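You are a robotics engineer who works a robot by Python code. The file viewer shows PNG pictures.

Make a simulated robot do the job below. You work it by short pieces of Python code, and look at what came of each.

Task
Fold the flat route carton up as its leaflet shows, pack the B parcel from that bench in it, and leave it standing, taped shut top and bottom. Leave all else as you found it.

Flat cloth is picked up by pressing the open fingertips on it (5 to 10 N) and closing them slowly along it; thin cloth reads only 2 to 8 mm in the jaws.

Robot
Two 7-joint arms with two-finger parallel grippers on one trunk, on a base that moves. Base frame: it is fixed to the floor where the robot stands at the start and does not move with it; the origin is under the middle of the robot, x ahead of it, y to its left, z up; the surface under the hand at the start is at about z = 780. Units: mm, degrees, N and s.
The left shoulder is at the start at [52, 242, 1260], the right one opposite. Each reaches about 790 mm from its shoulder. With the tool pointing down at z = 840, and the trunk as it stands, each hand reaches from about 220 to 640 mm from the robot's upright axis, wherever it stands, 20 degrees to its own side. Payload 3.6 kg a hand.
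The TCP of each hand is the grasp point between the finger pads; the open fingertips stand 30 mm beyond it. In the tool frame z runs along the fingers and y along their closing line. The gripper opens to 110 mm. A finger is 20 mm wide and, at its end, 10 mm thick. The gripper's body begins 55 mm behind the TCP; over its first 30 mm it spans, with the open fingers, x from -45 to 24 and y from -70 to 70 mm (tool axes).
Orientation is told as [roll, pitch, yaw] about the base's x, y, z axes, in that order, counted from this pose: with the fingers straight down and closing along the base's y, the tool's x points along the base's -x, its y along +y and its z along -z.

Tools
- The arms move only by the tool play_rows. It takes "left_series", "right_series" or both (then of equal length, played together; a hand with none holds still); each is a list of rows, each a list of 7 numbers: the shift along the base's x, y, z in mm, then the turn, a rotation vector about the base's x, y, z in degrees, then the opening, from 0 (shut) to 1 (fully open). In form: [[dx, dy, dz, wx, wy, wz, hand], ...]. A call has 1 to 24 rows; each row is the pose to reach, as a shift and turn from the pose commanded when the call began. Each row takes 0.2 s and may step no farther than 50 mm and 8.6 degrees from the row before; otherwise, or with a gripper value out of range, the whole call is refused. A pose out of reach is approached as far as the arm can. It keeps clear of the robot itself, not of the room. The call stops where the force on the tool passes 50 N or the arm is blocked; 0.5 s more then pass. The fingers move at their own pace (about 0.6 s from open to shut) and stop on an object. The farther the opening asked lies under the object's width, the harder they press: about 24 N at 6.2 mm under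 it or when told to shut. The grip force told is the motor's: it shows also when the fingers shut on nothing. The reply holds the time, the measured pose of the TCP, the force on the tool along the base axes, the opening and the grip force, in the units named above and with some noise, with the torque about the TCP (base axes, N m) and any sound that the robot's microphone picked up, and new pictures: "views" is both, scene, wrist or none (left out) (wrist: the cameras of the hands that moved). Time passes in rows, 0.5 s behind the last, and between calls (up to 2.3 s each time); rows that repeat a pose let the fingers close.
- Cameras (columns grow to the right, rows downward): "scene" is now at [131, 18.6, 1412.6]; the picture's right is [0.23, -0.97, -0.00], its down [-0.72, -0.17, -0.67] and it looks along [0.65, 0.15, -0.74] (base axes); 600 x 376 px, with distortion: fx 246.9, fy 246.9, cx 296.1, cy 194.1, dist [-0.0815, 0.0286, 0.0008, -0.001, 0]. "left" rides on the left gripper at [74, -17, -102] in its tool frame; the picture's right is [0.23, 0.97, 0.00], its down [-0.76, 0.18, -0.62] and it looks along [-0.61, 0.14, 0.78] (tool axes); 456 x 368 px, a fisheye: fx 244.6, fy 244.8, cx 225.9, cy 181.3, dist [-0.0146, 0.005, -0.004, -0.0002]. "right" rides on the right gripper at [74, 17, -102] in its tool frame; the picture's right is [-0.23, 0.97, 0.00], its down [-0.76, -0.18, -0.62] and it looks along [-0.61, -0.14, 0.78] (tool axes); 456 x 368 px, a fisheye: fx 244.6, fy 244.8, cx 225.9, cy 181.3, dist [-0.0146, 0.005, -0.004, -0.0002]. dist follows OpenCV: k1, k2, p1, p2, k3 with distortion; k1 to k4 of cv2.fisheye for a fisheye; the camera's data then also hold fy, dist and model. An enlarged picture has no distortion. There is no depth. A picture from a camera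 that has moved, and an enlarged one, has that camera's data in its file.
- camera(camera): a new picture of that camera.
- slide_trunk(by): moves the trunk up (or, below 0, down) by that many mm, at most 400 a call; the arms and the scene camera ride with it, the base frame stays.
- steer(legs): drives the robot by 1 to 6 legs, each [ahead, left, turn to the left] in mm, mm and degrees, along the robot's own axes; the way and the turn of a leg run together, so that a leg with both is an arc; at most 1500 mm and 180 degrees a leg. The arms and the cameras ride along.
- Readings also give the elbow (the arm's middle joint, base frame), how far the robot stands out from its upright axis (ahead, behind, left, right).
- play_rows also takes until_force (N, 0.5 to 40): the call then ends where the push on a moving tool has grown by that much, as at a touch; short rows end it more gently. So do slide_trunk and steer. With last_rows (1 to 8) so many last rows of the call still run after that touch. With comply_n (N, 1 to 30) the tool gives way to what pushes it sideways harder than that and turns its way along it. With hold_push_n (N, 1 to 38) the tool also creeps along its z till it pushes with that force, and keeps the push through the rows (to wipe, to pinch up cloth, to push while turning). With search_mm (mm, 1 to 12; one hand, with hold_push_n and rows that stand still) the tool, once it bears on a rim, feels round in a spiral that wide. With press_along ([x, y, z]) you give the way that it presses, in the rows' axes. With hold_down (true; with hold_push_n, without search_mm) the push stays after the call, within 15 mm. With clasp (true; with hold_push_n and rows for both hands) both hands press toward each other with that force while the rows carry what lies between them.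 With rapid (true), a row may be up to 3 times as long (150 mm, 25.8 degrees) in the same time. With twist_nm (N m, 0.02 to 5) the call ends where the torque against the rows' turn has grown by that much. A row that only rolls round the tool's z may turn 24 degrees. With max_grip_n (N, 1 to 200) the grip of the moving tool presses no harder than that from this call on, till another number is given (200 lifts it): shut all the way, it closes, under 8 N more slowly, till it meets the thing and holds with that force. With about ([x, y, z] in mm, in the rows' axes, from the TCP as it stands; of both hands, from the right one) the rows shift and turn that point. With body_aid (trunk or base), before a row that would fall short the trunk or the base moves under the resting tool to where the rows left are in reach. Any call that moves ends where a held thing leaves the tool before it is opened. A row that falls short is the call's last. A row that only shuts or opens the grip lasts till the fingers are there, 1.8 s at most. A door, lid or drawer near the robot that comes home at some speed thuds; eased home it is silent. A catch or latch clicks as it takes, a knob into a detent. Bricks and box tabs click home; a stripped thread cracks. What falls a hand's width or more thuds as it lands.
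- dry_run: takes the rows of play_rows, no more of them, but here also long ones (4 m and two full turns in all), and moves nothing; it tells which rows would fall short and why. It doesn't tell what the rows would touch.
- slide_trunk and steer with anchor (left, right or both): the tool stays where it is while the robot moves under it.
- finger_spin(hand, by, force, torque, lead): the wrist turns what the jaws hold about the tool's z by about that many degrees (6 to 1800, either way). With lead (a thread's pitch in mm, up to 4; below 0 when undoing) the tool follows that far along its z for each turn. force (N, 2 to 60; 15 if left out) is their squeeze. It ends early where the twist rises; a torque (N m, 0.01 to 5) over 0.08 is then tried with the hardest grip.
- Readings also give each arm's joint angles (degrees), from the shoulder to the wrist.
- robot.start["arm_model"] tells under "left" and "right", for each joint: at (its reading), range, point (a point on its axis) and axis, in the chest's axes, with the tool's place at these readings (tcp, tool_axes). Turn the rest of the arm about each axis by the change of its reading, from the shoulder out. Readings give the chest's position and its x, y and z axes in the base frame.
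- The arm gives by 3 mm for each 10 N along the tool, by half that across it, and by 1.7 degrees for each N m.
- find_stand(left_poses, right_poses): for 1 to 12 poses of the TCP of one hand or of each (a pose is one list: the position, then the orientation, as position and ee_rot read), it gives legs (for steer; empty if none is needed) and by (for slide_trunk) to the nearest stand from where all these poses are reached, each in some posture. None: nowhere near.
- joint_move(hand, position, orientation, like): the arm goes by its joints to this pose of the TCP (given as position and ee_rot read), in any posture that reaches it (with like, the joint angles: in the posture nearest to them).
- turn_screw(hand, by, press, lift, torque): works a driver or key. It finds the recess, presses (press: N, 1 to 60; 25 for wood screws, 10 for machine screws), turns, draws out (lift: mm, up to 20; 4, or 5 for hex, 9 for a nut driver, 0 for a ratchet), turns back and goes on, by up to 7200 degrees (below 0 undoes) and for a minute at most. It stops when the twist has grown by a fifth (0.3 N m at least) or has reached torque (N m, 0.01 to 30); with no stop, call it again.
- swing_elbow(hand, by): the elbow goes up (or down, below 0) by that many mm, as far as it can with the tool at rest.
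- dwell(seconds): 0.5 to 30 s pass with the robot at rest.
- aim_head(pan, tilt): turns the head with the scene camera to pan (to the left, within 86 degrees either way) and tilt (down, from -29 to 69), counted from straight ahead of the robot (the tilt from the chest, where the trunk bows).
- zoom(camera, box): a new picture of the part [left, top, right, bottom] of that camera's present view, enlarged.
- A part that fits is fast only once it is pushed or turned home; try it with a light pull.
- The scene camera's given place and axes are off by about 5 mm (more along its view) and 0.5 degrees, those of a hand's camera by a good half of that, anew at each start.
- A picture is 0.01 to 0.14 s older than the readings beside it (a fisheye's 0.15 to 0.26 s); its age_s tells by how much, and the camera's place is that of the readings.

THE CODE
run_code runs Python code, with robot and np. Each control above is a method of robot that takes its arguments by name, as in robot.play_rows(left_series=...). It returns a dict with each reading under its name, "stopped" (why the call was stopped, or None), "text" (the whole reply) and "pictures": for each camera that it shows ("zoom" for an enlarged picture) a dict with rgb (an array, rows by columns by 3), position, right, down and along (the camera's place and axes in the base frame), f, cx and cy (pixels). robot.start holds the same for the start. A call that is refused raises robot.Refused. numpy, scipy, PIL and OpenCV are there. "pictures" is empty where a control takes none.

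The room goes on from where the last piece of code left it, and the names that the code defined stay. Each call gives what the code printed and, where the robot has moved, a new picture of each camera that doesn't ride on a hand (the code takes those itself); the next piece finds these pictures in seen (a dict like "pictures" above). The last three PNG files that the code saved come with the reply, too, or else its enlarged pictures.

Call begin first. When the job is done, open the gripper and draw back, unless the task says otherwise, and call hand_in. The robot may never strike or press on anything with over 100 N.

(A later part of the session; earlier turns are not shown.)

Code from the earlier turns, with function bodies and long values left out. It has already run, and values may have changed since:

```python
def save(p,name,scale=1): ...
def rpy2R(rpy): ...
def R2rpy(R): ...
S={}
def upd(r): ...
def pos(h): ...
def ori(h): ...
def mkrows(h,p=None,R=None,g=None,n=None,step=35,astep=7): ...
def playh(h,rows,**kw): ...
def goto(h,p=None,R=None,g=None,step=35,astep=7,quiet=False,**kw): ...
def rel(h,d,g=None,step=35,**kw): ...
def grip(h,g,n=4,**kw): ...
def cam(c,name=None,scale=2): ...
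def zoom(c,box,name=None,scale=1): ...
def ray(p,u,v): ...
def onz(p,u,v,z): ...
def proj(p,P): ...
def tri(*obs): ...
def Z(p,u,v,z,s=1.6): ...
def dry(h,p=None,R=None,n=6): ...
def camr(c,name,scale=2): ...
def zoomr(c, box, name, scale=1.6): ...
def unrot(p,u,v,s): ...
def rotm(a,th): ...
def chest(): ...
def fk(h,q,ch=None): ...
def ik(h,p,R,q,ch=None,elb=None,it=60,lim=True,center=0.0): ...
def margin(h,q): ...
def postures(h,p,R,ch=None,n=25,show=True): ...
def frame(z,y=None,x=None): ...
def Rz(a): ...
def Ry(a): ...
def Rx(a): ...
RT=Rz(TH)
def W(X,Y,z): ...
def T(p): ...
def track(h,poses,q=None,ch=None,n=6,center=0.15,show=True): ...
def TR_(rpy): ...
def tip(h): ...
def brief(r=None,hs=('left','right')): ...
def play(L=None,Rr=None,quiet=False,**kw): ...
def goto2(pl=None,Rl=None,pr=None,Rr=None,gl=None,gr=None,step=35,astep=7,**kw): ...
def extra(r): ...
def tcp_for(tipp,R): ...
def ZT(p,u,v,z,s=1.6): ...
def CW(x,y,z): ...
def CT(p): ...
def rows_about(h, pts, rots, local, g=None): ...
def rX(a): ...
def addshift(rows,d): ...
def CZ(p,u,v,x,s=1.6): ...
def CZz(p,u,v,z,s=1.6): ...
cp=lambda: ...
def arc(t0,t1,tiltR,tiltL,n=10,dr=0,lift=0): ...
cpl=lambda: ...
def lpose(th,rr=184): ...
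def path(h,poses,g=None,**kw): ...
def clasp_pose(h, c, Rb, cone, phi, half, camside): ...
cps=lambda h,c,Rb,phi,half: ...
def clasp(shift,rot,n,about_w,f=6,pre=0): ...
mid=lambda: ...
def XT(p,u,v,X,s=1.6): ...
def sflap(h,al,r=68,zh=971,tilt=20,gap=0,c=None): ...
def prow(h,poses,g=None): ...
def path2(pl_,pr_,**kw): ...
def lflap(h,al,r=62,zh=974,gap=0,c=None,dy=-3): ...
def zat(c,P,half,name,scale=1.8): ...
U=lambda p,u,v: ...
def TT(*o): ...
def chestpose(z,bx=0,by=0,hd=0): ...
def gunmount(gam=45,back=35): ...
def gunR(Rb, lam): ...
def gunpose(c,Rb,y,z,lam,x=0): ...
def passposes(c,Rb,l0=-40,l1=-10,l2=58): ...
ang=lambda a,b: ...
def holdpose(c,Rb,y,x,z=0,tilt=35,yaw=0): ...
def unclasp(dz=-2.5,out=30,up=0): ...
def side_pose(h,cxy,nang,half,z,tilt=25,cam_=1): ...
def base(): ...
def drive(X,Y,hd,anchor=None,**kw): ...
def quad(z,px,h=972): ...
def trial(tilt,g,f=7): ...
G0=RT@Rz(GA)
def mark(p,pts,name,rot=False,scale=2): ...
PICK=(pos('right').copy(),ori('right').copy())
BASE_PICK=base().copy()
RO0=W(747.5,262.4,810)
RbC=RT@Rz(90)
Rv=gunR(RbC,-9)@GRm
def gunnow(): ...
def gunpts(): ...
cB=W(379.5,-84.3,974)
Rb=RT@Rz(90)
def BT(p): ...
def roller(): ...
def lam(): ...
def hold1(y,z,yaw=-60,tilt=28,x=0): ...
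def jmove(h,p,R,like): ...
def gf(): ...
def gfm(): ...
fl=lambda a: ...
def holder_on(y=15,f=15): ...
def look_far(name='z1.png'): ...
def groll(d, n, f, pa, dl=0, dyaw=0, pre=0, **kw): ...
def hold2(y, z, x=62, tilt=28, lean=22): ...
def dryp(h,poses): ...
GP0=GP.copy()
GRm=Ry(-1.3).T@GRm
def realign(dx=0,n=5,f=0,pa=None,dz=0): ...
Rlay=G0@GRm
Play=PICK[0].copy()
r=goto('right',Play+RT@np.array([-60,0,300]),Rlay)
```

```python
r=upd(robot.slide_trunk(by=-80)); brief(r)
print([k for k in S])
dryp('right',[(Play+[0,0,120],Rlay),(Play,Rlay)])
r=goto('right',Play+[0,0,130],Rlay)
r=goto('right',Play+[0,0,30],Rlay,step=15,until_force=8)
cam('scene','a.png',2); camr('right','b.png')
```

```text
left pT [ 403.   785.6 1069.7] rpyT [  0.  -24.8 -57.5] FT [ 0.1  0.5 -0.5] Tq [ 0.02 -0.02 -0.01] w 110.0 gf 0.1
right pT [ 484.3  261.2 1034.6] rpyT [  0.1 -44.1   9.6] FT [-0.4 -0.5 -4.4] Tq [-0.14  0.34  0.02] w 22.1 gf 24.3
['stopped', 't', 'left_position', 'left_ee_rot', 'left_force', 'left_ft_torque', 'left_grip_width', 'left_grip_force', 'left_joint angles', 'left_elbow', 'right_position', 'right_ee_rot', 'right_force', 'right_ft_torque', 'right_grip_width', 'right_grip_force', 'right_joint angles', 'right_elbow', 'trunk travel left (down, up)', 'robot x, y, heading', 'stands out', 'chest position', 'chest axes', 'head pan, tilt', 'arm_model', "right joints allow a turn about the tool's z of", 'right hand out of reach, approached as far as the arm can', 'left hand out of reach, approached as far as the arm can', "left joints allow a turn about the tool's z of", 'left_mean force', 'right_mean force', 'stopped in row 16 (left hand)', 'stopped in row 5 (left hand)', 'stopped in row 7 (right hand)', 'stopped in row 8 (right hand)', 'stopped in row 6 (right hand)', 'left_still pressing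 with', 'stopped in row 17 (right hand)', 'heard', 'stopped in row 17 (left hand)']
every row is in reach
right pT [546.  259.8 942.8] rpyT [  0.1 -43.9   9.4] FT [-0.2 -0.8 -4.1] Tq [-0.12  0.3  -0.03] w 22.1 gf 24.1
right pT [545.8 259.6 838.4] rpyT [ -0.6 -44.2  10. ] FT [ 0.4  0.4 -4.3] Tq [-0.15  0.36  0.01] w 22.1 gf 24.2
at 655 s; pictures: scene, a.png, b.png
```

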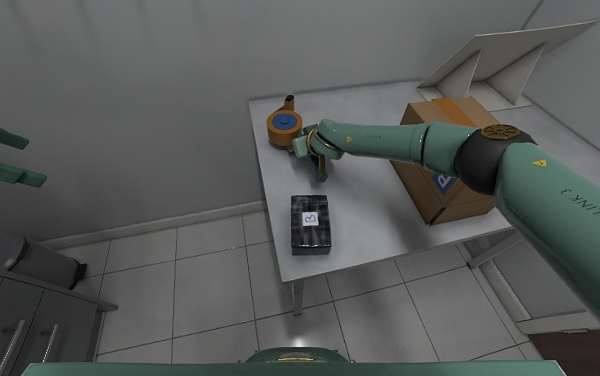

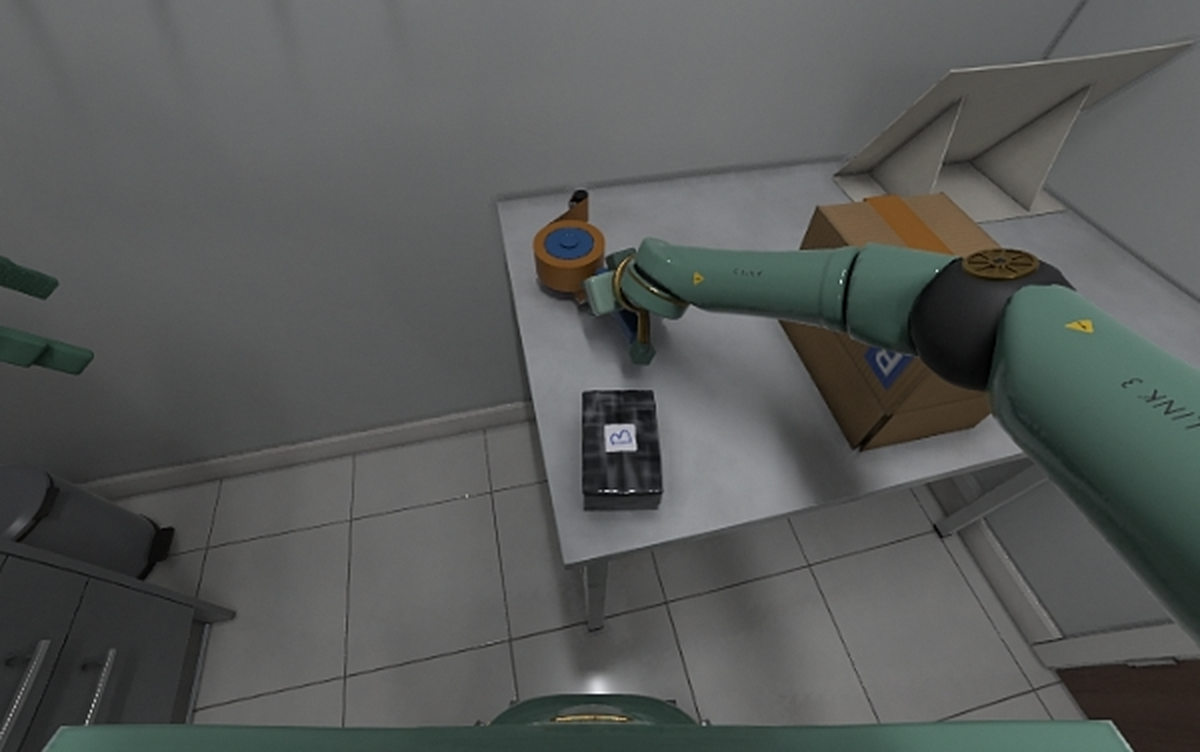

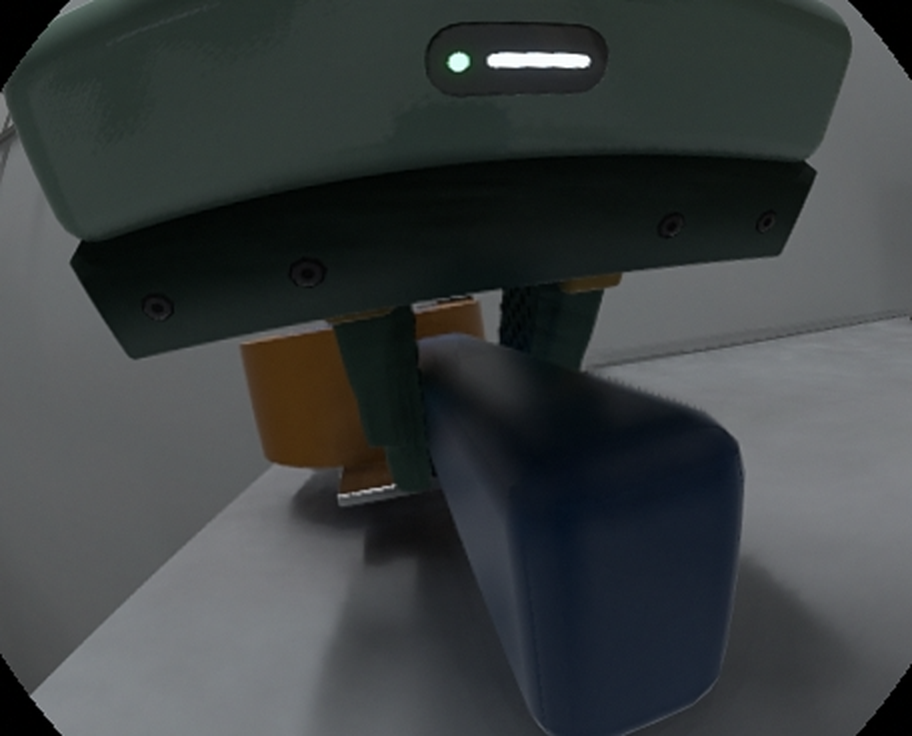

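```python
r=goto('right',Play+[0,0,6],Rlay,step=4,until_force=3)
r=rel('right',[0,0,-12],step=1.5,until_force=3)
r=upd(robot.dwell(seconds=0.8)); print(S['right_mean force'],S['right_ft_torque'],T(pos('right')))
camr('right','b.png')
```

```text
right pT [546.8 261.3 820. ] rpyT [  0.  -43.8   9.7] FT [-0.6 -0.1 -3.3] Tq [-0.11  0.28 -0.01] w 22.1 gf 24.6
STOPPED: stopped in row 7 (right hand): the force on the tool changed by as much as was asked; the commanded pose now l
right pT [544.  262.2 811.8] rpyT [  0.1 -43.7   9.7] FT [-0.5  0.  -3.2] Tq [-0.15  0.34  0.01] w 22.1 gf 24.3
[0.17, 0.01, -3.76] [-0.13, 0.31, 0.0] [545.93 261.62 812.  ]
at 659 s; pictures: scene, b.png
```

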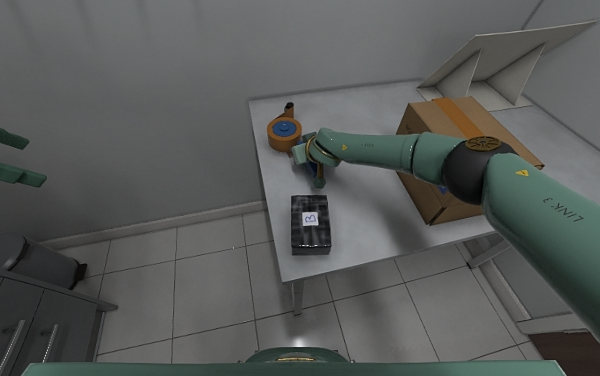

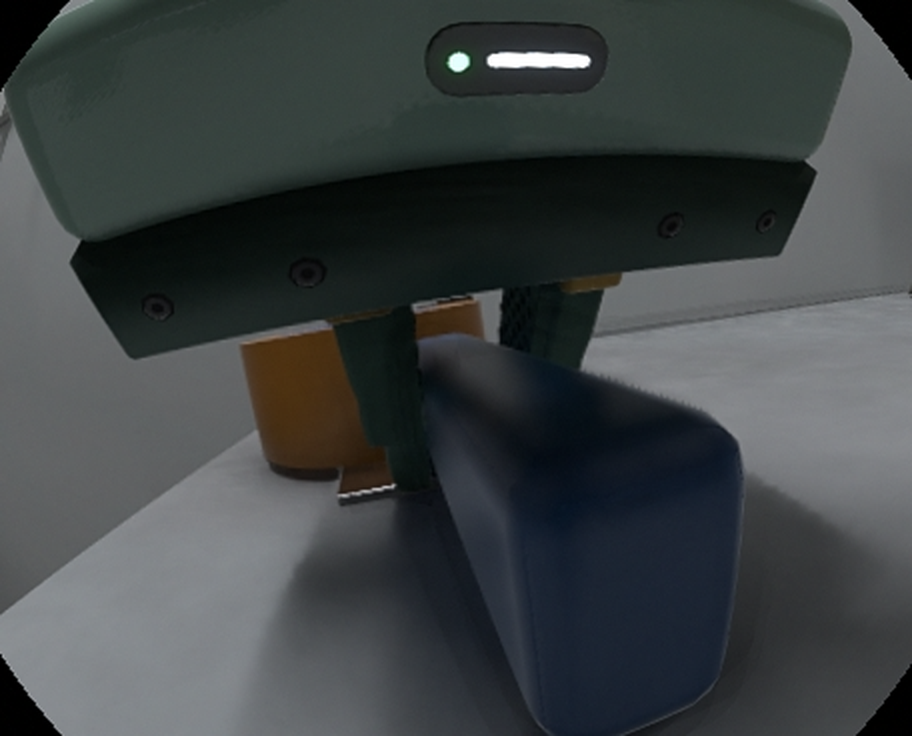

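```python
r=play(Rr=[[0,0,-1.2,0,0,0,0]]*4); print(S['right_mean force'])
r=play(Rr=[[0,0,0,0,0,0,g] for g in [0.16,0.2,0.22,0.25,0.3,0.35,0.45,0.45]])
LAY1=(pos('right').copy(),ori('right').copy())
p1=camr('right','b.png')
r=rel('right',[0,0,40],step=6,until_force=5)
r=rel('right',[0,0,160],step=30)
camr('right','c.png')
```

```text
right pT [546.  261.7 811.9] rpyT [ -0.  -43.9   9.6] FT [ 0.8  0.1 -0.3] Tq [-0.09  0.29  0.01] w 22.1 gf 23.9
[0.17, -0.12, -2.07]
right pT [546.3 263.1 810.7] rpyT [ -0.  -43.6   9.7] FT [-0.3  0.3  0.8] Tq [0.   0.   0.05] w 50.0 gf 0.0
right pT [546.1 261.4 850.4] rpyT [ -0.  -43.6   9.7] FT [-0.2 -0.2  0.1] Tq [0.03 0.02 0.01] w 50.0 gf 0.1
right pT [ 545.5  260.3 1010.7] rpyT [ -0.  -43.6   9.7] FT [ 0.1  0.3 -0.1] Tq [ 0.02 -0.01 -0.03] w 50.0 gf 0.1
at 667 s; pictures: scene, b.png, c.png
```

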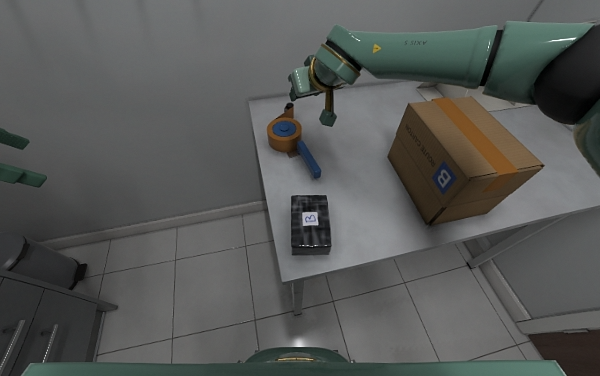

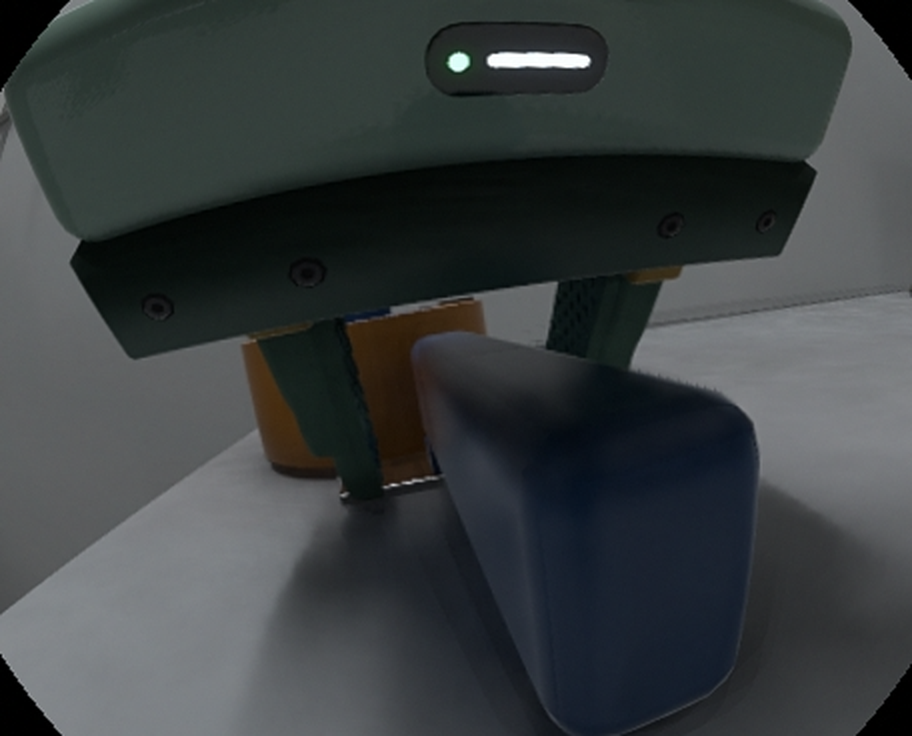

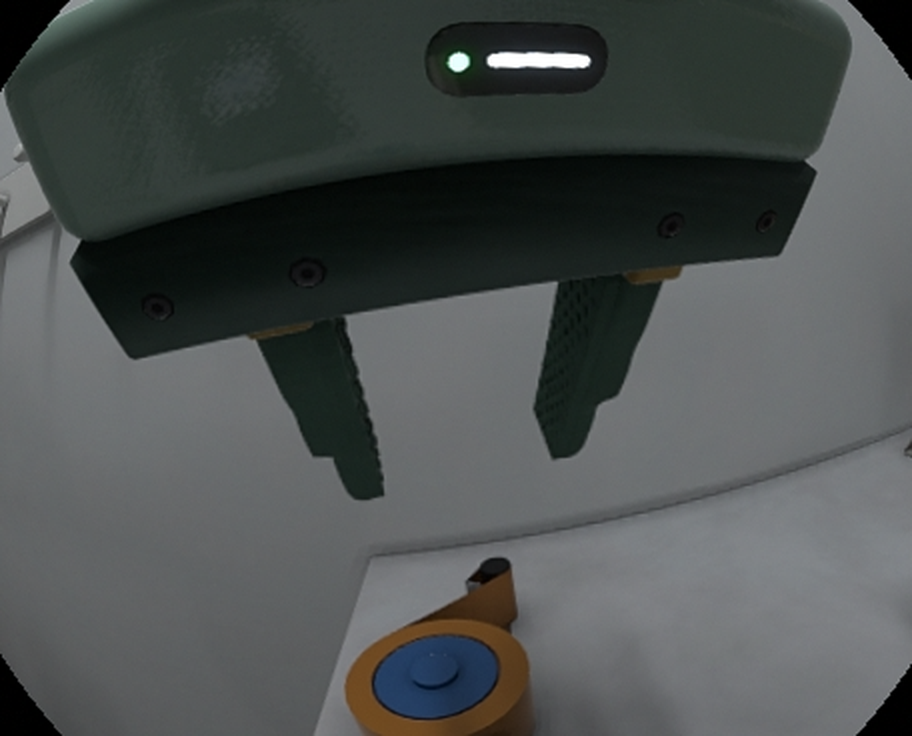

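```python
r=rel('right',[0,0,90],quiet=True)
r=upd(robot.slide_trunk(by=60)); print(S['chest position'])
b=base(); 
def BP(x,y,z): 
    b=base(); return W(b[0],b[1],0)+RT@Rz(b[2])@np.array([x,y,z])
def BR(rpy):
    return RT@Rz(base()[2])@rpy2R(rpy)
print(S['left_joint angles'],S['right_joint angles'])
for chz in (1200,1260):
  ch=chestpose(chz)
  for h in ('left','right'):
    print(chz,h)
    c=W(378,-85,915)
    ps=postures(h,*clasp_pose(h,c,RT,25,58,93,-1),ch=ch,n=14)
    q=ps[0][0]
    track(h,[clasp_pose(h,W(400,-85,985),RT,25,58,93,-1),clasp_pose(h,W(400,-85,985),RT,25,103,93,-1),clasp_pose(h,W(400,-85,985),RT,25,148,93,-1),clasp_pose(h,W(400,-85,907),RT,25,148,93,-1),clasp_pose(h,W(400,-85,907),RT,25,90,130,-1),clasp_pose(h,W(400,-85,907),RT,25,25,93,-1),clasp_pose(h,W(400,-85,985),RT,25,70,93,-1),clasp_pose(h,W(380,-85,845),RT,25,115,93,-1)],q=q,ch=ch)
```

```text
[4.5, 423.9, 1255.4]
[33.6, 92.8, -21.7, 105.5, 133.0, -88.6, -5.7] [110.8, 13.9, -108.1, 71.3, -115.7, 54.3, -148.8]
1200 left
[  27.   45.  -51.  124. -115.   37.  102.] mg 20 elb [232. 465. 983.]
[  74.   52. -107.  124.   -6.   -5.   32.] mg 20 elb [ 327.  494. 1104.]
[ 44.  52. -72. 124.  79. -22. -54.] mg 20 elb [ 270.  489. 1031.]
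[ 21.  41. -43. 124.  86. -45. -59.] mg 20 elb [216. 448. 962.]
[  7.  23. -22. 124.  90. -72. -61.] mg 20 elb [169. 364. 906.]
[  36.   45.  -47.  128. -117.   47.  111.] mg 16 err 0.0 elbT [195. 447. 999.] wrT [ 351.  212. 1064.]
[ 47.  41. -50. 114. -94.  65. 127.] mg 30 err 0.0 elbT [ 240.  430. 1017.] wrT [ 421.  212. 1076.]
[ 56.  38. -62.  96. -68.  75. 139.] mg 33 err 0.0 elbT [ 271.  414. 1035.] wrT [ 479.  212. 1034.]
[ 58.  37. -76.  86. -58.  72. 123.] mg 49 err 0.0 elbT [ 277.  405. 1033.] wrT [479. 212. 956.]
[ 54.  53. -74. 111. -73.  41. 101.] mg 33 err 0.0 elbT [ 226.  472. 1058.] wrT [ 400.  249. 1000.]
[  36.   49.  -70.  119. -109.    4.   83.] mg 25 err 0.0 elbT [ 181.  461. 1006.] wrT [316. 212. 946.]
[  40.   44.  -48.  125. -111.   52.  116.] mg 19 err 0.0 elbT [ 209.  444. 1006.] wrT [ 368.  212. 1072.]
[ 38.  37. -59.  96. -85.  63. 110.] mg 48 err 0.0 elbT [214. 410. 979.] wrT [419. 212. 929.]
1200 right
[ 13.  72. -36. 118. -56.  41.  46.] mg 26 elb [ 242. -518. 1087.]
[ 42.  78. -71. 118. -35.  34.  33.] mg 26 elb [ 269. -524. 1127.]
[ -4.  44.  -0. 118. 125. -74. -82.] mg 26 elb [ 187. -447.  971.]
[ 23.  76. -35. 122. -57.  44.  58.] mg 22 err 0.0 elbT [ 114. -540. 1115.] wrT [ 351. -382. 1064.]
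[ 46.  67. -49. 108. -67.  75.  93.] mg 36 err 0.0 elbT [ 168. -521. 1098.] wrT [ 421. -382. 1076.]
[ 58.  58. -65.  90. -61.  97. 114.] mg 54 err 0.0 elbT [ 218. -494. 1089.] wrT [ 479. -382. 1034.]
[ 57.  53. -73.  80. -61.  97. 102.] mg 64 err 0.0 elbT [ 229. -476. 1067.] wrT [ 479. -382.  956.]
[ 44.  71. -61. 101. -57.  66.  66.] mg 43 err 0.0 elbT [ 152. -528. 1103.] wrT [ 400. -419. 1000.]
[  8.  67. -36. 113. -32.  35.  -8.] mg 31 err 0.0 elbT [  91. -523. 1062.] wrT [ 316. -382.  946.]
[ 46.  77. -57. 119. -54.  48.  66.] mg 25 err 0.0 elbT [ 135. -541. 1135.] wrT [ 368. -382. 1072.]
[ 46.  59. -70.  90. -61.  74.  80.] mg 54 err 0.0 elbT [ 188. -496. 1060.] wrT [ 419. -382.  929.]
1260 left
[ 57.  48. -97. 112. -39.   4.  52.] mg 32 elb [ 297.  476. 1114.]
[ 26.  43. -57. 112.  96. -31. -79.] mg 32 elb [ 221.  452. 1034.]
[  62.   48. -102.  112.   25.    3.   -9.] mg 32 elb [ 308.  475. 1126.]
[  8.  27. -30. 112.  93. -57. -76.] mg 32 elb [164. 384. 976.]
[  72.   45. -115.  112. -101.  -11.  128.] mg 32 elb [ 332.  469. 1152.]
[  77.   50. -107.  118.  -34.    1.   61.] mg 26 err 0.0 elbT [ 259.  461. 1179.] wrT [ 351.  212. 1064.]
[  82.   44. -108.  104.  -34.   33.   92.] mg 39 err 0.0 elbT [ 286.  438. 1196.] wrT [ 421.  212. 1076.]
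[ 73.  36. -98.  84. -36.  67. 114.] mg 49 err 0.0 elbT [ 296.  403. 1152.] wrT [ 479.  212. 1034.]
[ 60.  30. -91.  70. -46.  74. 106.] mg 53 err 0.0 elbT [ 283.  373. 1096.] wrT [479. 212. 956.]
[ 51.  47. -79.  99. -63.  41.  86.] mg 45 err 0.0 elbT [ 219.  452. 1099.] wrT [ 400.  249. 1000.]
[ 18.  39. -53. 105. -69.  19.  24.] mg 39 err 0.0 elbT [ 126.  420. 1012.] wrT [316. 212. 946.]
[ 72.  50. -99. 115. -67.  14.  99.] mg 29 err 0.0 elbT [ 254.  461. 1166.] wrT [ 368.  212. 1072.]
[ 51.  35. -86.  80. -54.  52.  89.] mg 58 err 0.0 elbT [ 247.  396. 1070.] wrT [419. 212. 929.]
1260 right
[  7.  59. -31. 106. -68.  51.  42.] mg 38 elb [ 221. -488. 1085.]
[ 46.  70. -83. 106. -26.  36.  18.] mg 38 elb [ 281. -508. 1160.]
[ -3.  37.  -4. 106. 124. -78. -90.] mg 38 elb [ 177. -418. 1007.]
[  73.   68. -117.  106. -163.  -35. -164.] mg 1 elb [ 315. -502. 1194.]
[ 16.  65. -32. 112. -66.  50.  53.] mg 32 err 0.0 elbT [ 101. -517. 1118.] wrT [ 351. -382. 1064.]
[ 39.  60. -50.  98. -71.  77.  86.] mg 46 err 0.0 elbT [ 162. -502. 1125.] wrT [ 421. -382. 1076.]
[ 53.  51. -66.  78. -66. 102. 104.] mg 62 err 0.0 elbT [ 217. -469. 1122.] wrT [ 479. -382. 1034.]
[ 52.  44. -75.  63. -66. 104.  91.] mg 60 err 0.0 elbT [ 233. -439. 1098.] wrT [ 479. -382.  956.]
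[ 38.  62. -60.  89. -60.  69.  58.] mg 55 err 0.0 elbT [ 153. -505. 1124.] wrT [ 400. -419. 1000.]
[  6.  55. -35.  99. -44.  44. -10.] mg 45 err 0.0 elbT [  76. -489. 1068.] wrT [ 316. -382.  946.]
[ 37.  70. -57. 109. -56.  49.  59.] mg 35 err 0.0 elbT [ 132. -527. 1157.] wrT [ 368. -382. 1072.]
[ 42.  50. -71.  74. -63.  79.  70.] mg 70 err 0.0 elbT [ 190. -463. 1087.] wrT [ 419. -382.  929.]
at 669 s; pictures: scene
```

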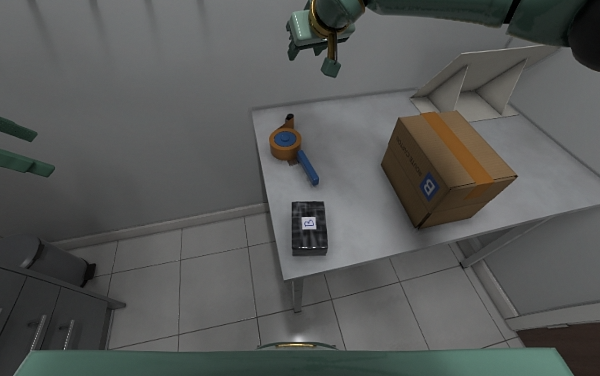

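```python
r=goto('right',BP(500,-120,1170),BR([0,-25,0]),quiet=True)
print(S['right_joint angles'])
r=drive(-110,0,0)
r=drive(-3,0,0)
print(S['left_joint angles'],S['right_joint angles'],S['chest position'])
cam('scene','a.png',2)
```

```text
[128.3, 30.7, -114.0, 109.3, -113.7, 81.8, -126.1]
left pT [ 303.9  457.8 1130.2] rpyT [ -0.  -24.8 -45.2] FT [ 0.1 -0.8  0.4] Tq [-0.03 -0.04  0.01] w 110.0 gf 0.1
right pT [ 387.8 -118.2 1171.2] rpyT [ -0.2 -25.1  -0. ] FT [-0.3 -0.8  0.3] Tq [-0.01  0.02 -0.02] w 50.0 gf 0.1
base [-116.08    0.4    -0.2 ] [522.0, 307.0, 617.0, 446.0]
left pT [ 413.9  458.1 1129.6] rpyT [ -0.1 -24.8 -44.8] FT [ 1.  -0.1  0.4] Tq [0.   0.03 0.01] w 110.0 gf 0.1
right pT [ 500.7 -116.6 1169.6] rpyT [ -0.3 -25.    0.1] FT [1.  0.1 0.5] Tq [0.01 0.03 0.02] w 50.0 gf 0.0
base [-3.55  3.57  0.2 ] [523.0, 296.0, 616.0, 447.0]
[33.6, 92.8, -21.7, 105.6, 133.0, -88.6, -5.6] [128.3, 30.6, -113.9, 109.2, -113.4, 82.0, -126.3] [135.5, 12.2, 1256.1]
at 676 s; pictures: scene, a.png
```

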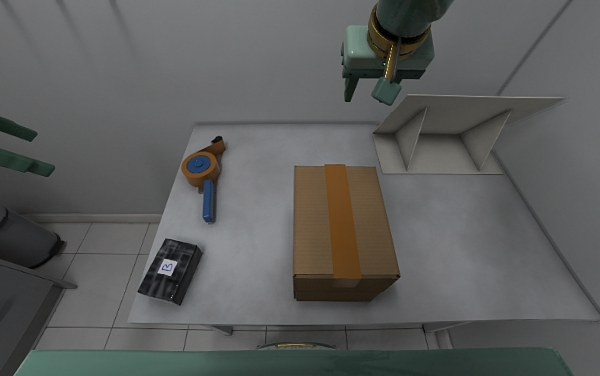

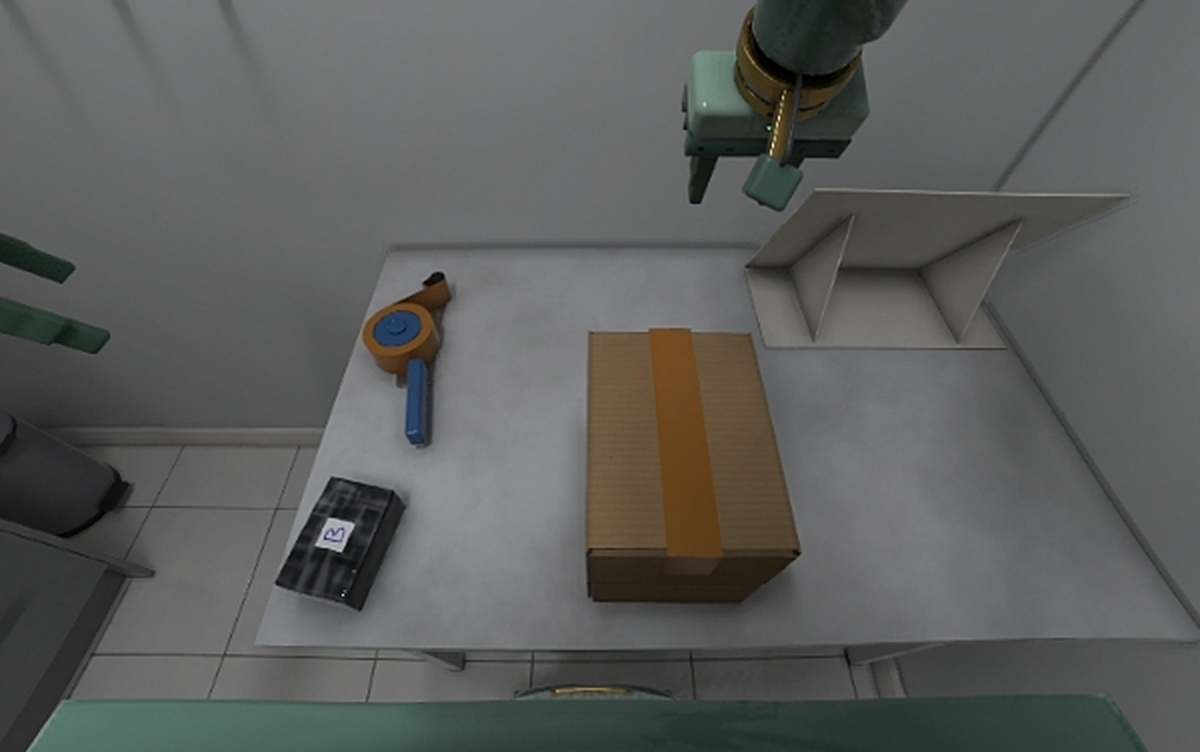

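```python
z=zoom('scene',[265,150,425,310],'z1.png',1.6); print(z['rgb'].shape)
z2=zoom('scene',[310,235,385,305],'z2.png',1.6)
```

```text
(377, 600, 3)
at 676 s; pictures: z1.png, z2.png
```

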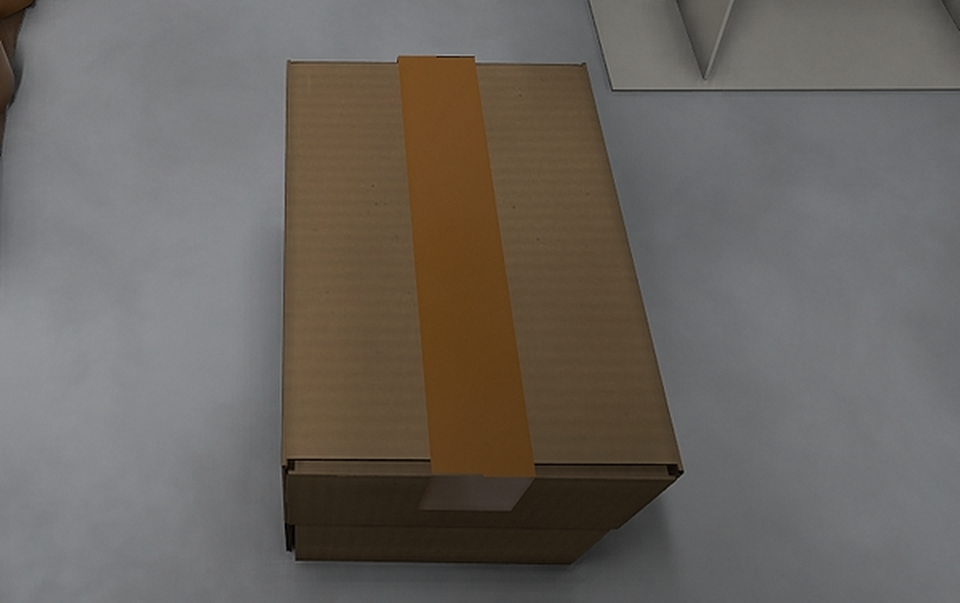

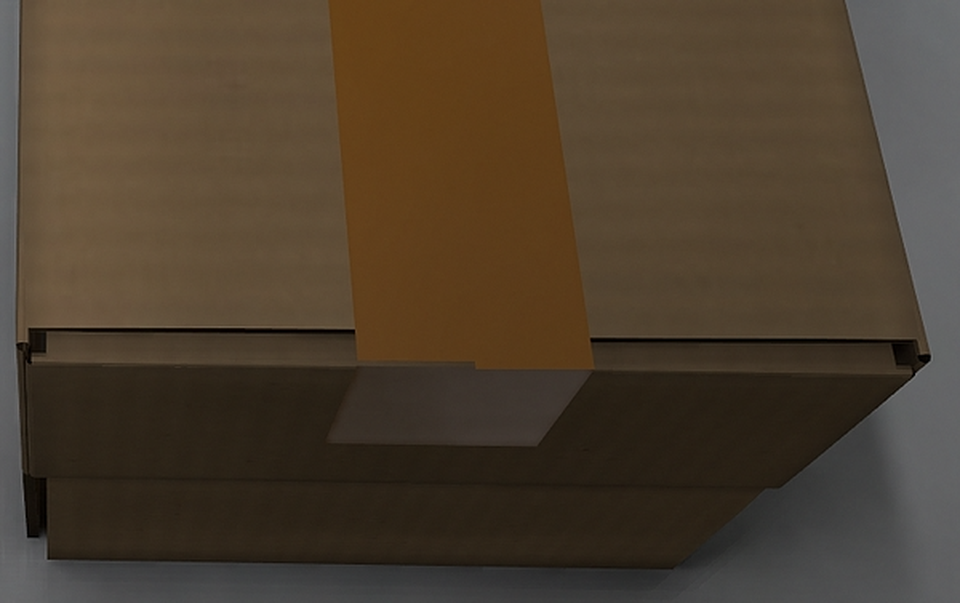

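```python
q=quad(z,[(288,62),(586,64),(682,470),(283,465)],972)
r=goto('right',W(430,-330,1150),TR_([0,-25,30]),quiet=True)
r=jmove('left',W(400,230,1130),TR_([0,-25,-60]),[85,53,-75,118,118,-89,18])
dryp('left',[hold1(60,60),hold1(112,30),hold1(112,0)])
```

```text
[array([503.3,   8.2, 972. ]), array([ 501.8, -178.4,  972. ]), array([ 251. , -176.7,  972. ]), array([253.2,   9.5, 972. ])]
long -0.34 short 89.43 skew -0.23 centre [377.32 -84.35 972.  ]
  > right hand out of reach, approached as far as the arm can: row 6 (row 6: joint 3, 7 at its end (1 is at the shoulder); short by 8.0 mm and 1.0 degrees)
left pT [ 399.6  230.3 1129.3] rpyT [  0.  -25.1 -59.8] FT [ 0.3 -0.1  0.5] Tq [ 0.01 -0.01  0.  ] w 110.0 gf 0.1
[76.2, 66.8, -58.2, 128.0, 122.4, -96.8, 29.0] [ 194.1   522.69 1221.1 ]
left hand would fall short: row 2, 3 (row 2: the arm would meet the robot's body; short by 25.0 mm and 0.0 degrees; the last pose is in reach with the trunk moved by 100.0 mm; with body_aid the robot looks for a place from which the rows are in reach)
at 680 s; pictures: scene
```

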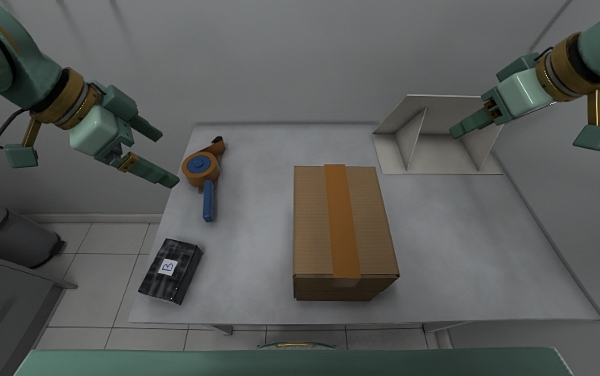

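```python
print(S['right_joint angles'])
dryp('left',[hold1(60,60,-95,15),hold1(104,30,-95,15),hold1(104,0,-95,15)])
```

```text
[155.3, 64.1, -146.6, 123.8, -99.1, 64.8, -172.2]
every row is in reach
at 680 s; pictures: scene
```

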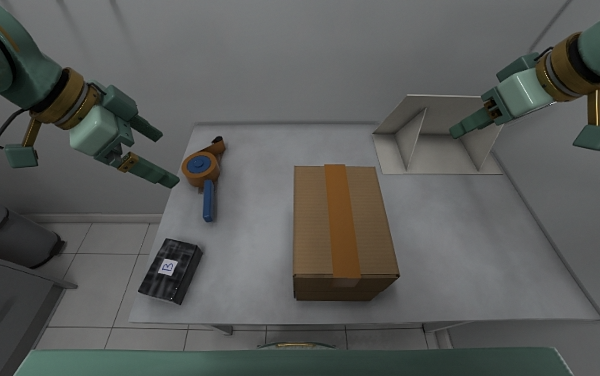

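```python
r=goto('left',*hold1(60,60,-95,15),g=0.12,quiet=True)
for y in (104,72):
    for x in (12,-12):
        r=goto('left',*hold1(y,6,-95,15,x),quiet=True,step=20)
        r=goto('left',*hold1(y,-6,-95,15,x),step=1.5,until_force=8,quiet=True)
        r=rel('left',[0,0,10],quiet=True)
r=rel('left',[0,0,70],quiet=True)
r=goto('left',W(400,150,1110),TR_([0,-25,-90]))
print(S['left_joint angles'])
ch=(np.array(S['chest position']),np.array(S['chest axes']).T)
pR,RR=clasp_pose('right',W(400,-85,1080),RT,25,58,160,-1)
pL,RL=clasp_pose('left',W(420,-85,1060),RT,25,58,160,-1)
print(T(pR),T(pL))
_=postures('right',pR,RR,n=14); _=postures('left',pL,RL,n=14)
```

```text
STOPPED: stopped in row 11 (left hand): the force on the tool changed by as much as was asked; the commanded pose now l
left pT [ 276.2  -73.  1005.2] rpyT [ -0.1 -14.9 -95.1] FT [0.2 0.8 1.4] Tq [ 0.01 -0.    0.05] w 13.3 gf 0.0
STOPPED: stopped in row 9 (left hand): the force on the tool changed by as much as was asked; the commanded pose now li
left pT [ 275.2  -99.  1004.8] rpyT [  0.1 -14.9 -95.1] FT [-0.  -0.6  2. ] Tq [0.02 0.02 0.  ] w 13.3 gf 0.1
STOPPED: stopped in row 8 (left hand): the force on the tool changed by as much as was asked; the commanded pose now li
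left pT [ 308.5  -75.3 1004. ] rpyT [ -0.2 -15.1 -95.1] FT [-0.   1.1  1.5] Tq [0.03 0.02 0.01] w 13.0 gf 0.1
STOPPED: stopped in row 9 (left hand): the force on the tool changed by as much as was asked; the commanded pose now li
left pT [ 307.5  -97.1 1005.7] rpyT [  0.3 -14.8 -95. ] FT [ 1.6 -0.6  1.6] Tq [ 0.04 -0.01  0.01] w 13.2 gf 0.0
left pT [ 401.7  150.3 1112.2] rpyT [ -0.4 -25.1 -90.2] FT [ 0.4 -0.3  0.4] Tq [ 0.01 -0.02  0.04] w 13.4 gf 0.1
[76.4, 50.2, -61.6, 119.7, 128.4, -102.3, 8.5]
[ 393.28 -276.42 1090.75] [ 413.28  106.42 1070.75]
[  3.  60.   6. 113. -80.  79.  59.] mg 31 elb [ 214. -497. 1102.]
[ 28.  86. -38. 113. -41.  56.  42.] mg 31 elb [ 231. -534. 1229.]
[ 54.  87. -66. 113. -38.  55.  40.] mg 31 elb [ 234. -534. 1238.]
[  6.  47.  13. 113. 141. -96. -63.] mg 23 elb [ 221. -457. 1048.]
[ 33.  51. -38. 122. -97.  51.  93.] mg 22 elb [ 236.  495. 1082.]
[ 62.  62. -75. 122. -73.  28.  90.] mg 22 elb [ 263.  527. 1170.]
[  88.   62. -105.  122.  -40.   16.   69.] mg 22 elb [ 283.  529. 1227.]
[ 45.  58. -53. 122. 113. -39. -66.] mg 22 elb [ 248.  515. 1124.]
[  99.   60. -118.  122.  -12.   13.   44.] mg 22 elb [ 294.  525. 1254.]
[ 21.  35. -18. 122. 107. -75. -52.] mg 22 elb [ 221.  431. 1012.]
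at 702 s; pictures: scene
```

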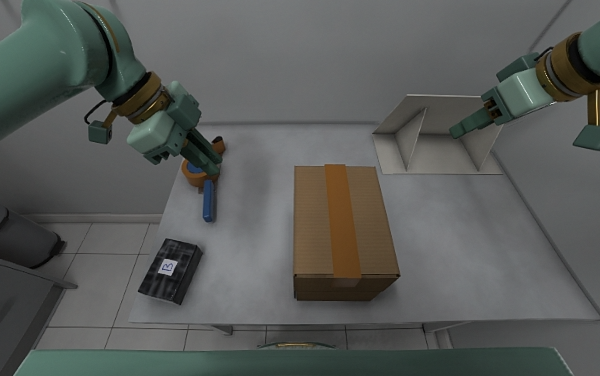

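```python
pR,RR=clasp_pose('right',W(430,-85,1110),RT,25,58,170,-1)
pL,RL=clasp_pose('left',W(450,-85,1100),RT,25,58,200,-1)
r=jmove('right',pR,RR,[25,70,-35,110,-60,60,55])
r=jmove('left',pL,RL,[55,55,-65,118,-80,35,95])
cam('scene','a.png',2)
```

```text
right pT [ 422.4 -286.3 1120.6] rpyT [-55.9 -50.2 138.4] FT [-0.4  0.6  0.7] Tq [-0.02 -0.04  0.01] w 50.0 gf 0.0
[29.3, 80.3, -28.7, 108.2, -52.2, 65.1, 51.1] [ 103.57 -543.54 1201.2 ]
left pT [ 443.8  145.3 1109.8] rpyT [  55.8  -50.5 -138.5] FT [ 0.2 -0.5  1. ] Tq [ 0.01 -0.02 -0.01] w 13.4 gf 0.0
[56.8, 63.4, -57.8, 116.8, -70.7, 43.7, 83.4] [ 185.33  512.4  1165.  ]
at 710 s; pictures: scene, a.png
```

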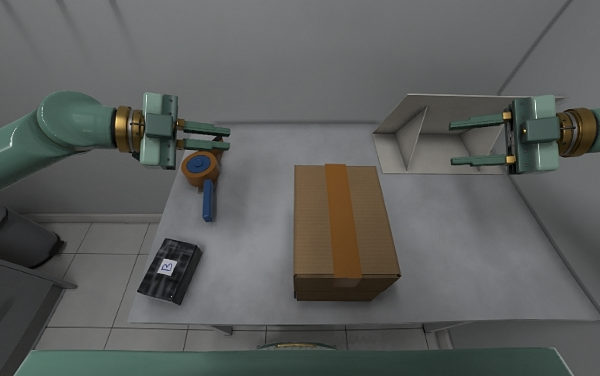

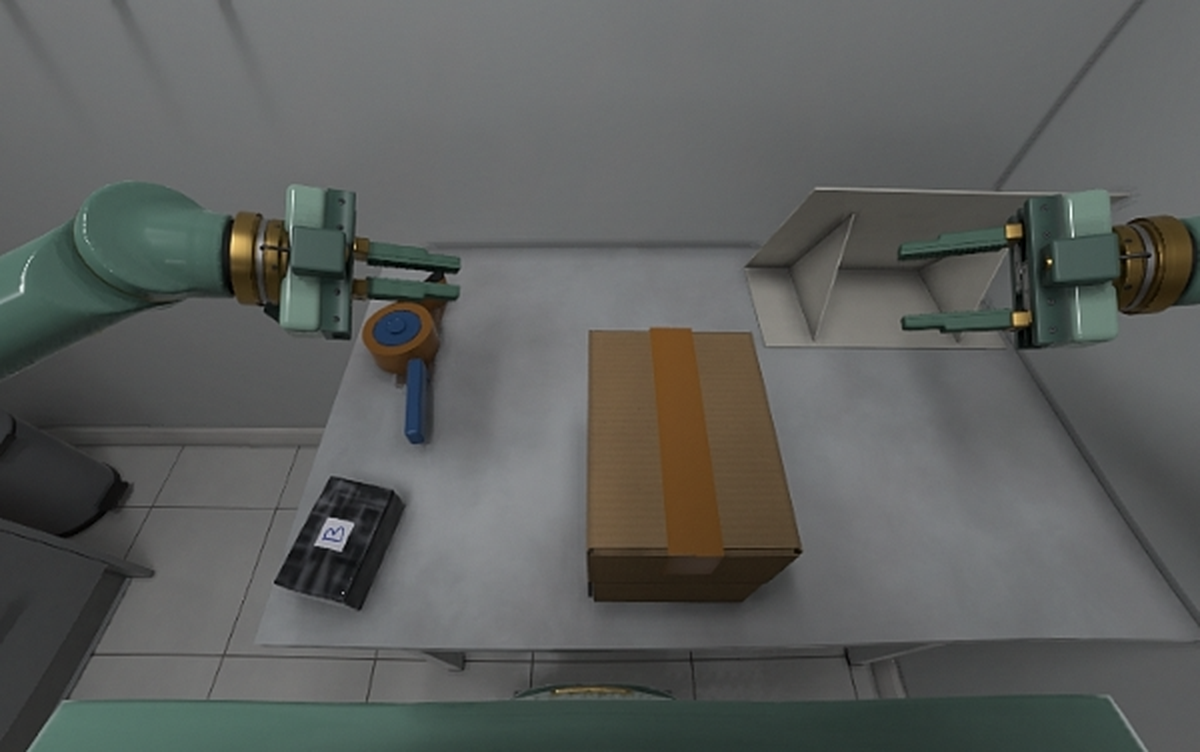

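```python
c=W(377.3,-84.4,917); Rc=RT@Rz(-0.4)
r=goto2(*clasp_pose('left',c+[0,0,20],Rc,25,58,135,-1),*clasp_pose('right',c+[0,0,20],Rc,25,58,135,-1),gl=0.55,gr=0.55)
r=goto2(*clasp_pose('left',c,Rc,25,58,98,-1),*clasp_pose('right',c,Rc,25,58,98,-1),step=8,until_force=4)
print(S['left_joint angles'],S['right_joint angles'])
cam('scene','a.png',2)
```

```text
left pT [370.8  83.5 949.1] rpyT [  56.5  -50.  -139.1] FT [ 0.8 -1.2 -0.7] Tq [ 0.04  0.02 -0.02] w 60.0 gf 0.0
right pT [ 365.5 -251.5  948.3] rpyT [-56.3 -50.3 138.5] FT [0.2 1.1 0.3] Tq [0.04 0.01 0.01] w 61.0 gf 0.0
left pT [372.2  44.7 928.4] rpyT [  55.1  -50.2 -138.7] FT [-0.6 -0.9 -0.2] Tq [ 0.02  0.03 -0.01] w 60.0 gf 0.1
right pT [ 372.  -213.8  928.3] rpyT [-55.6 -50.2 137.9] FT [-0.2  0.3  0. ] Tq [-0.01  0.    0.  ] w 61.0 gf 0.1
[40.7, 48.1, -74.9, 113.0, -90.4, 18.7, 89.8] [12.4, 65.2, -39.6, 107.2, -56.7, 45.5, 38.2]
at 714 s; pictures: scene, a.png
```

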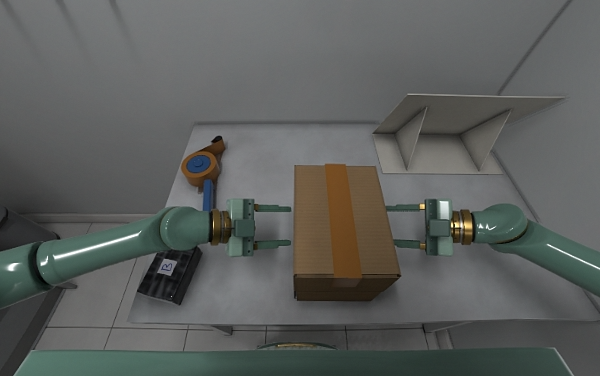

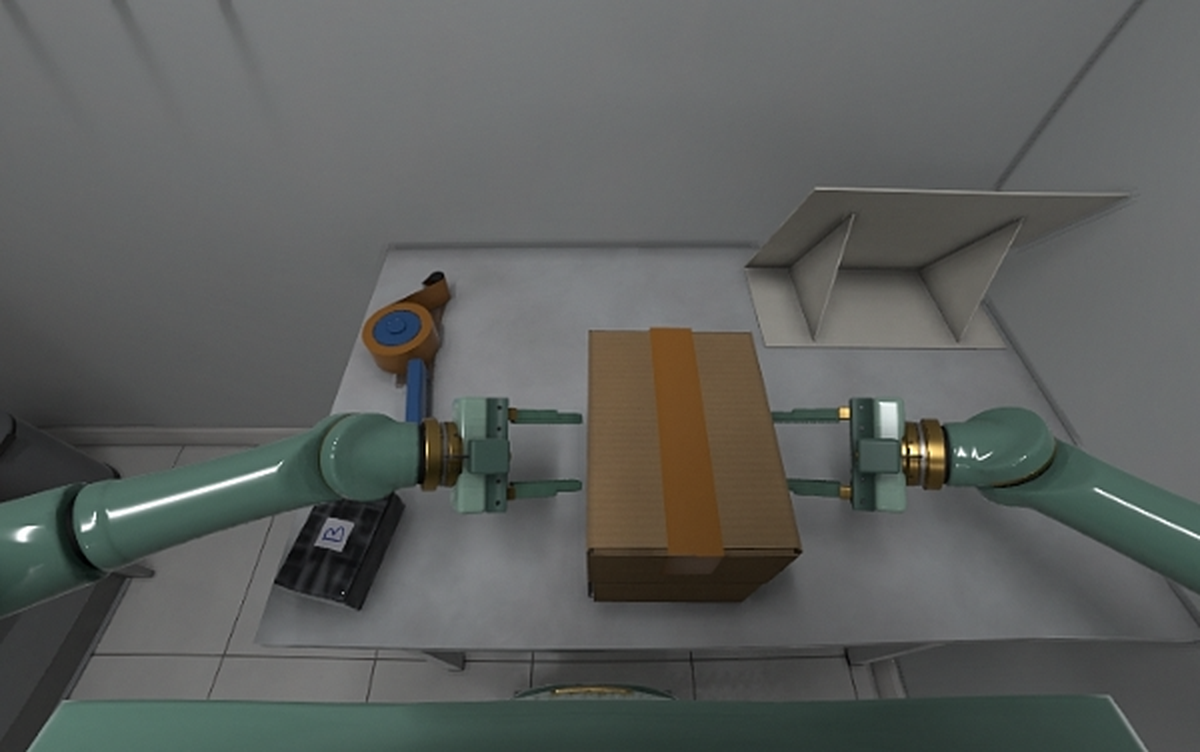

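```python
r=clasp([0,0,0],[0,0,0],1,mid(),6.5,pre=9)
print(T(tip('left')),T(tip('right')))
r=clasp([0,0,25],[0,0,0],5,mid(),6.5,pre=1)
r=clasp(RT@np.array([35,0,55]),[0,0,0],8,mid(),6.5)
print(T(mid()))
cam('scene','a.png',2)
```

```text
left pT [373.3  40.  928.6] rpyT [  55.3  -50.2 -138.7] FT [-0.   6.3  0.5] Tq [-0.1   0.01  0.13] w 60.0 gf 0.1
right pT [ 371.6 -210.3  929.2] rpyT [-55.6 -49.8 137.8] FT [-0.2 -6.2  0.5] Tq [ 0.02 -0.03 -0.04] w 61.0 gf 0.3
[379.75  12.78 917.67] [ 378.63 -183.25  918.26]
left pT [372.3  40.6 952.5] rpyT [  55.   -50.  -138.4] FT [0.6 6.7 0.1] Tq [ 0.04 -0.    0.07] w 60.0 gf 0.0
right pT [ 371.5 -210.   953.1] rpyT [-55.4 -49.8 137.4] FT [-0.1 -7.  -0.4] Tq [-0.   -0.02 -0.11] w 61.0 gf 0.4
left pT [ 407.8   39.9 1007. ] rpyT [  55.   -50.  -138.4] FT [ 0.1  7.  -0.1] Tq [ 0.01 -0.03  0.12] w 60.0 gf 0.3
right pT [ 406.2 -208.4 1008.8] rpyT [-55.4 -50.  137.5] FT [-0.1 -6.8 -0.5] Tq [ 0.03  0.01 -0.1 ] w 61.0 gf 0.4
[413.78 -84.29 996.89]
at 720 s; pictures: scene, a.png
```

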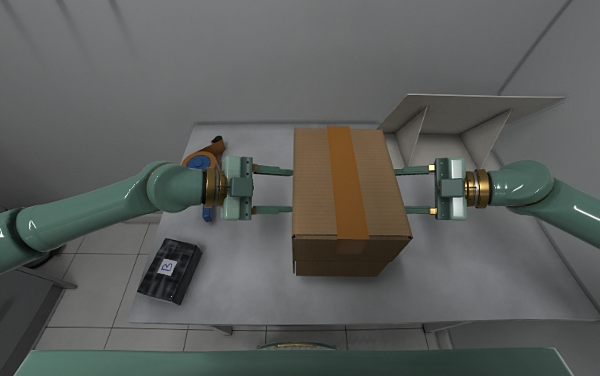

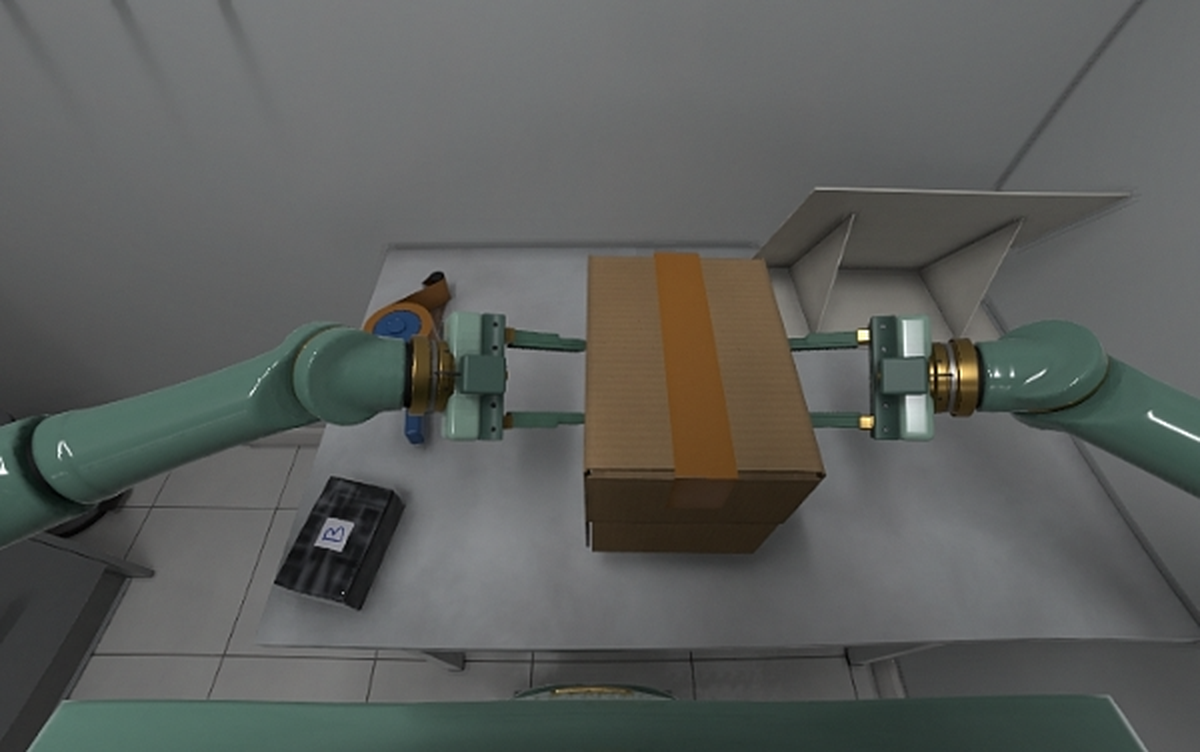

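```python
r=clasp([0,0,0],Rc[:,1]*45,12,mid(),6.5)
r=clasp([0,0,0],Rc[:,1]*45,12,mid(),6.5)
print(T(mid()),S['left_joint angles'],S['right_joint angles'])
cam('scene','a.png',2); cam('left','b.png',2)
```

```text
left pT [ 418.5   39.7 1010. ] rpyT [-28.6 -61.9 -65.1] FT [-0.4  7.1 -1. ] Tq [0.06 0.04 0.  ] w 60.0 gf 0.1
right pT [ 416.8 -210.2 1009.9] rpyT [ 28.2 -61.6  64.1] FT [ 0.6 -6.6 -0.7] Tq [-0.05 -0.04 -0.06] w 61.0 gf 0.3
left pT [ 428.    40.1 1005.6] rpyT [-75.4 -28.8 -29.5] FT [ 0.6  7.2 -0.1] Tq [ 0.07 -0.05 -0.02] w 60.1 gf 0.1
right pT [ 426.  -209.5 1004.7] rpyT [ 74.8 -28.4  28.5] FT [ 0.4 -7.6 -1.2] Tq [-0.02  0.07 -0.03] w 61.0 gf 1.2
[416.17 -84.62 998.38] [59.4, 33.4, -72.0, 81.5, -61.5, 78.3, 125.6] [54.1, 51.1, -63.4, 77.1, -68.0, 103.8, 106.5]
at 726 s; pictures: scene, a.png, b.png
```

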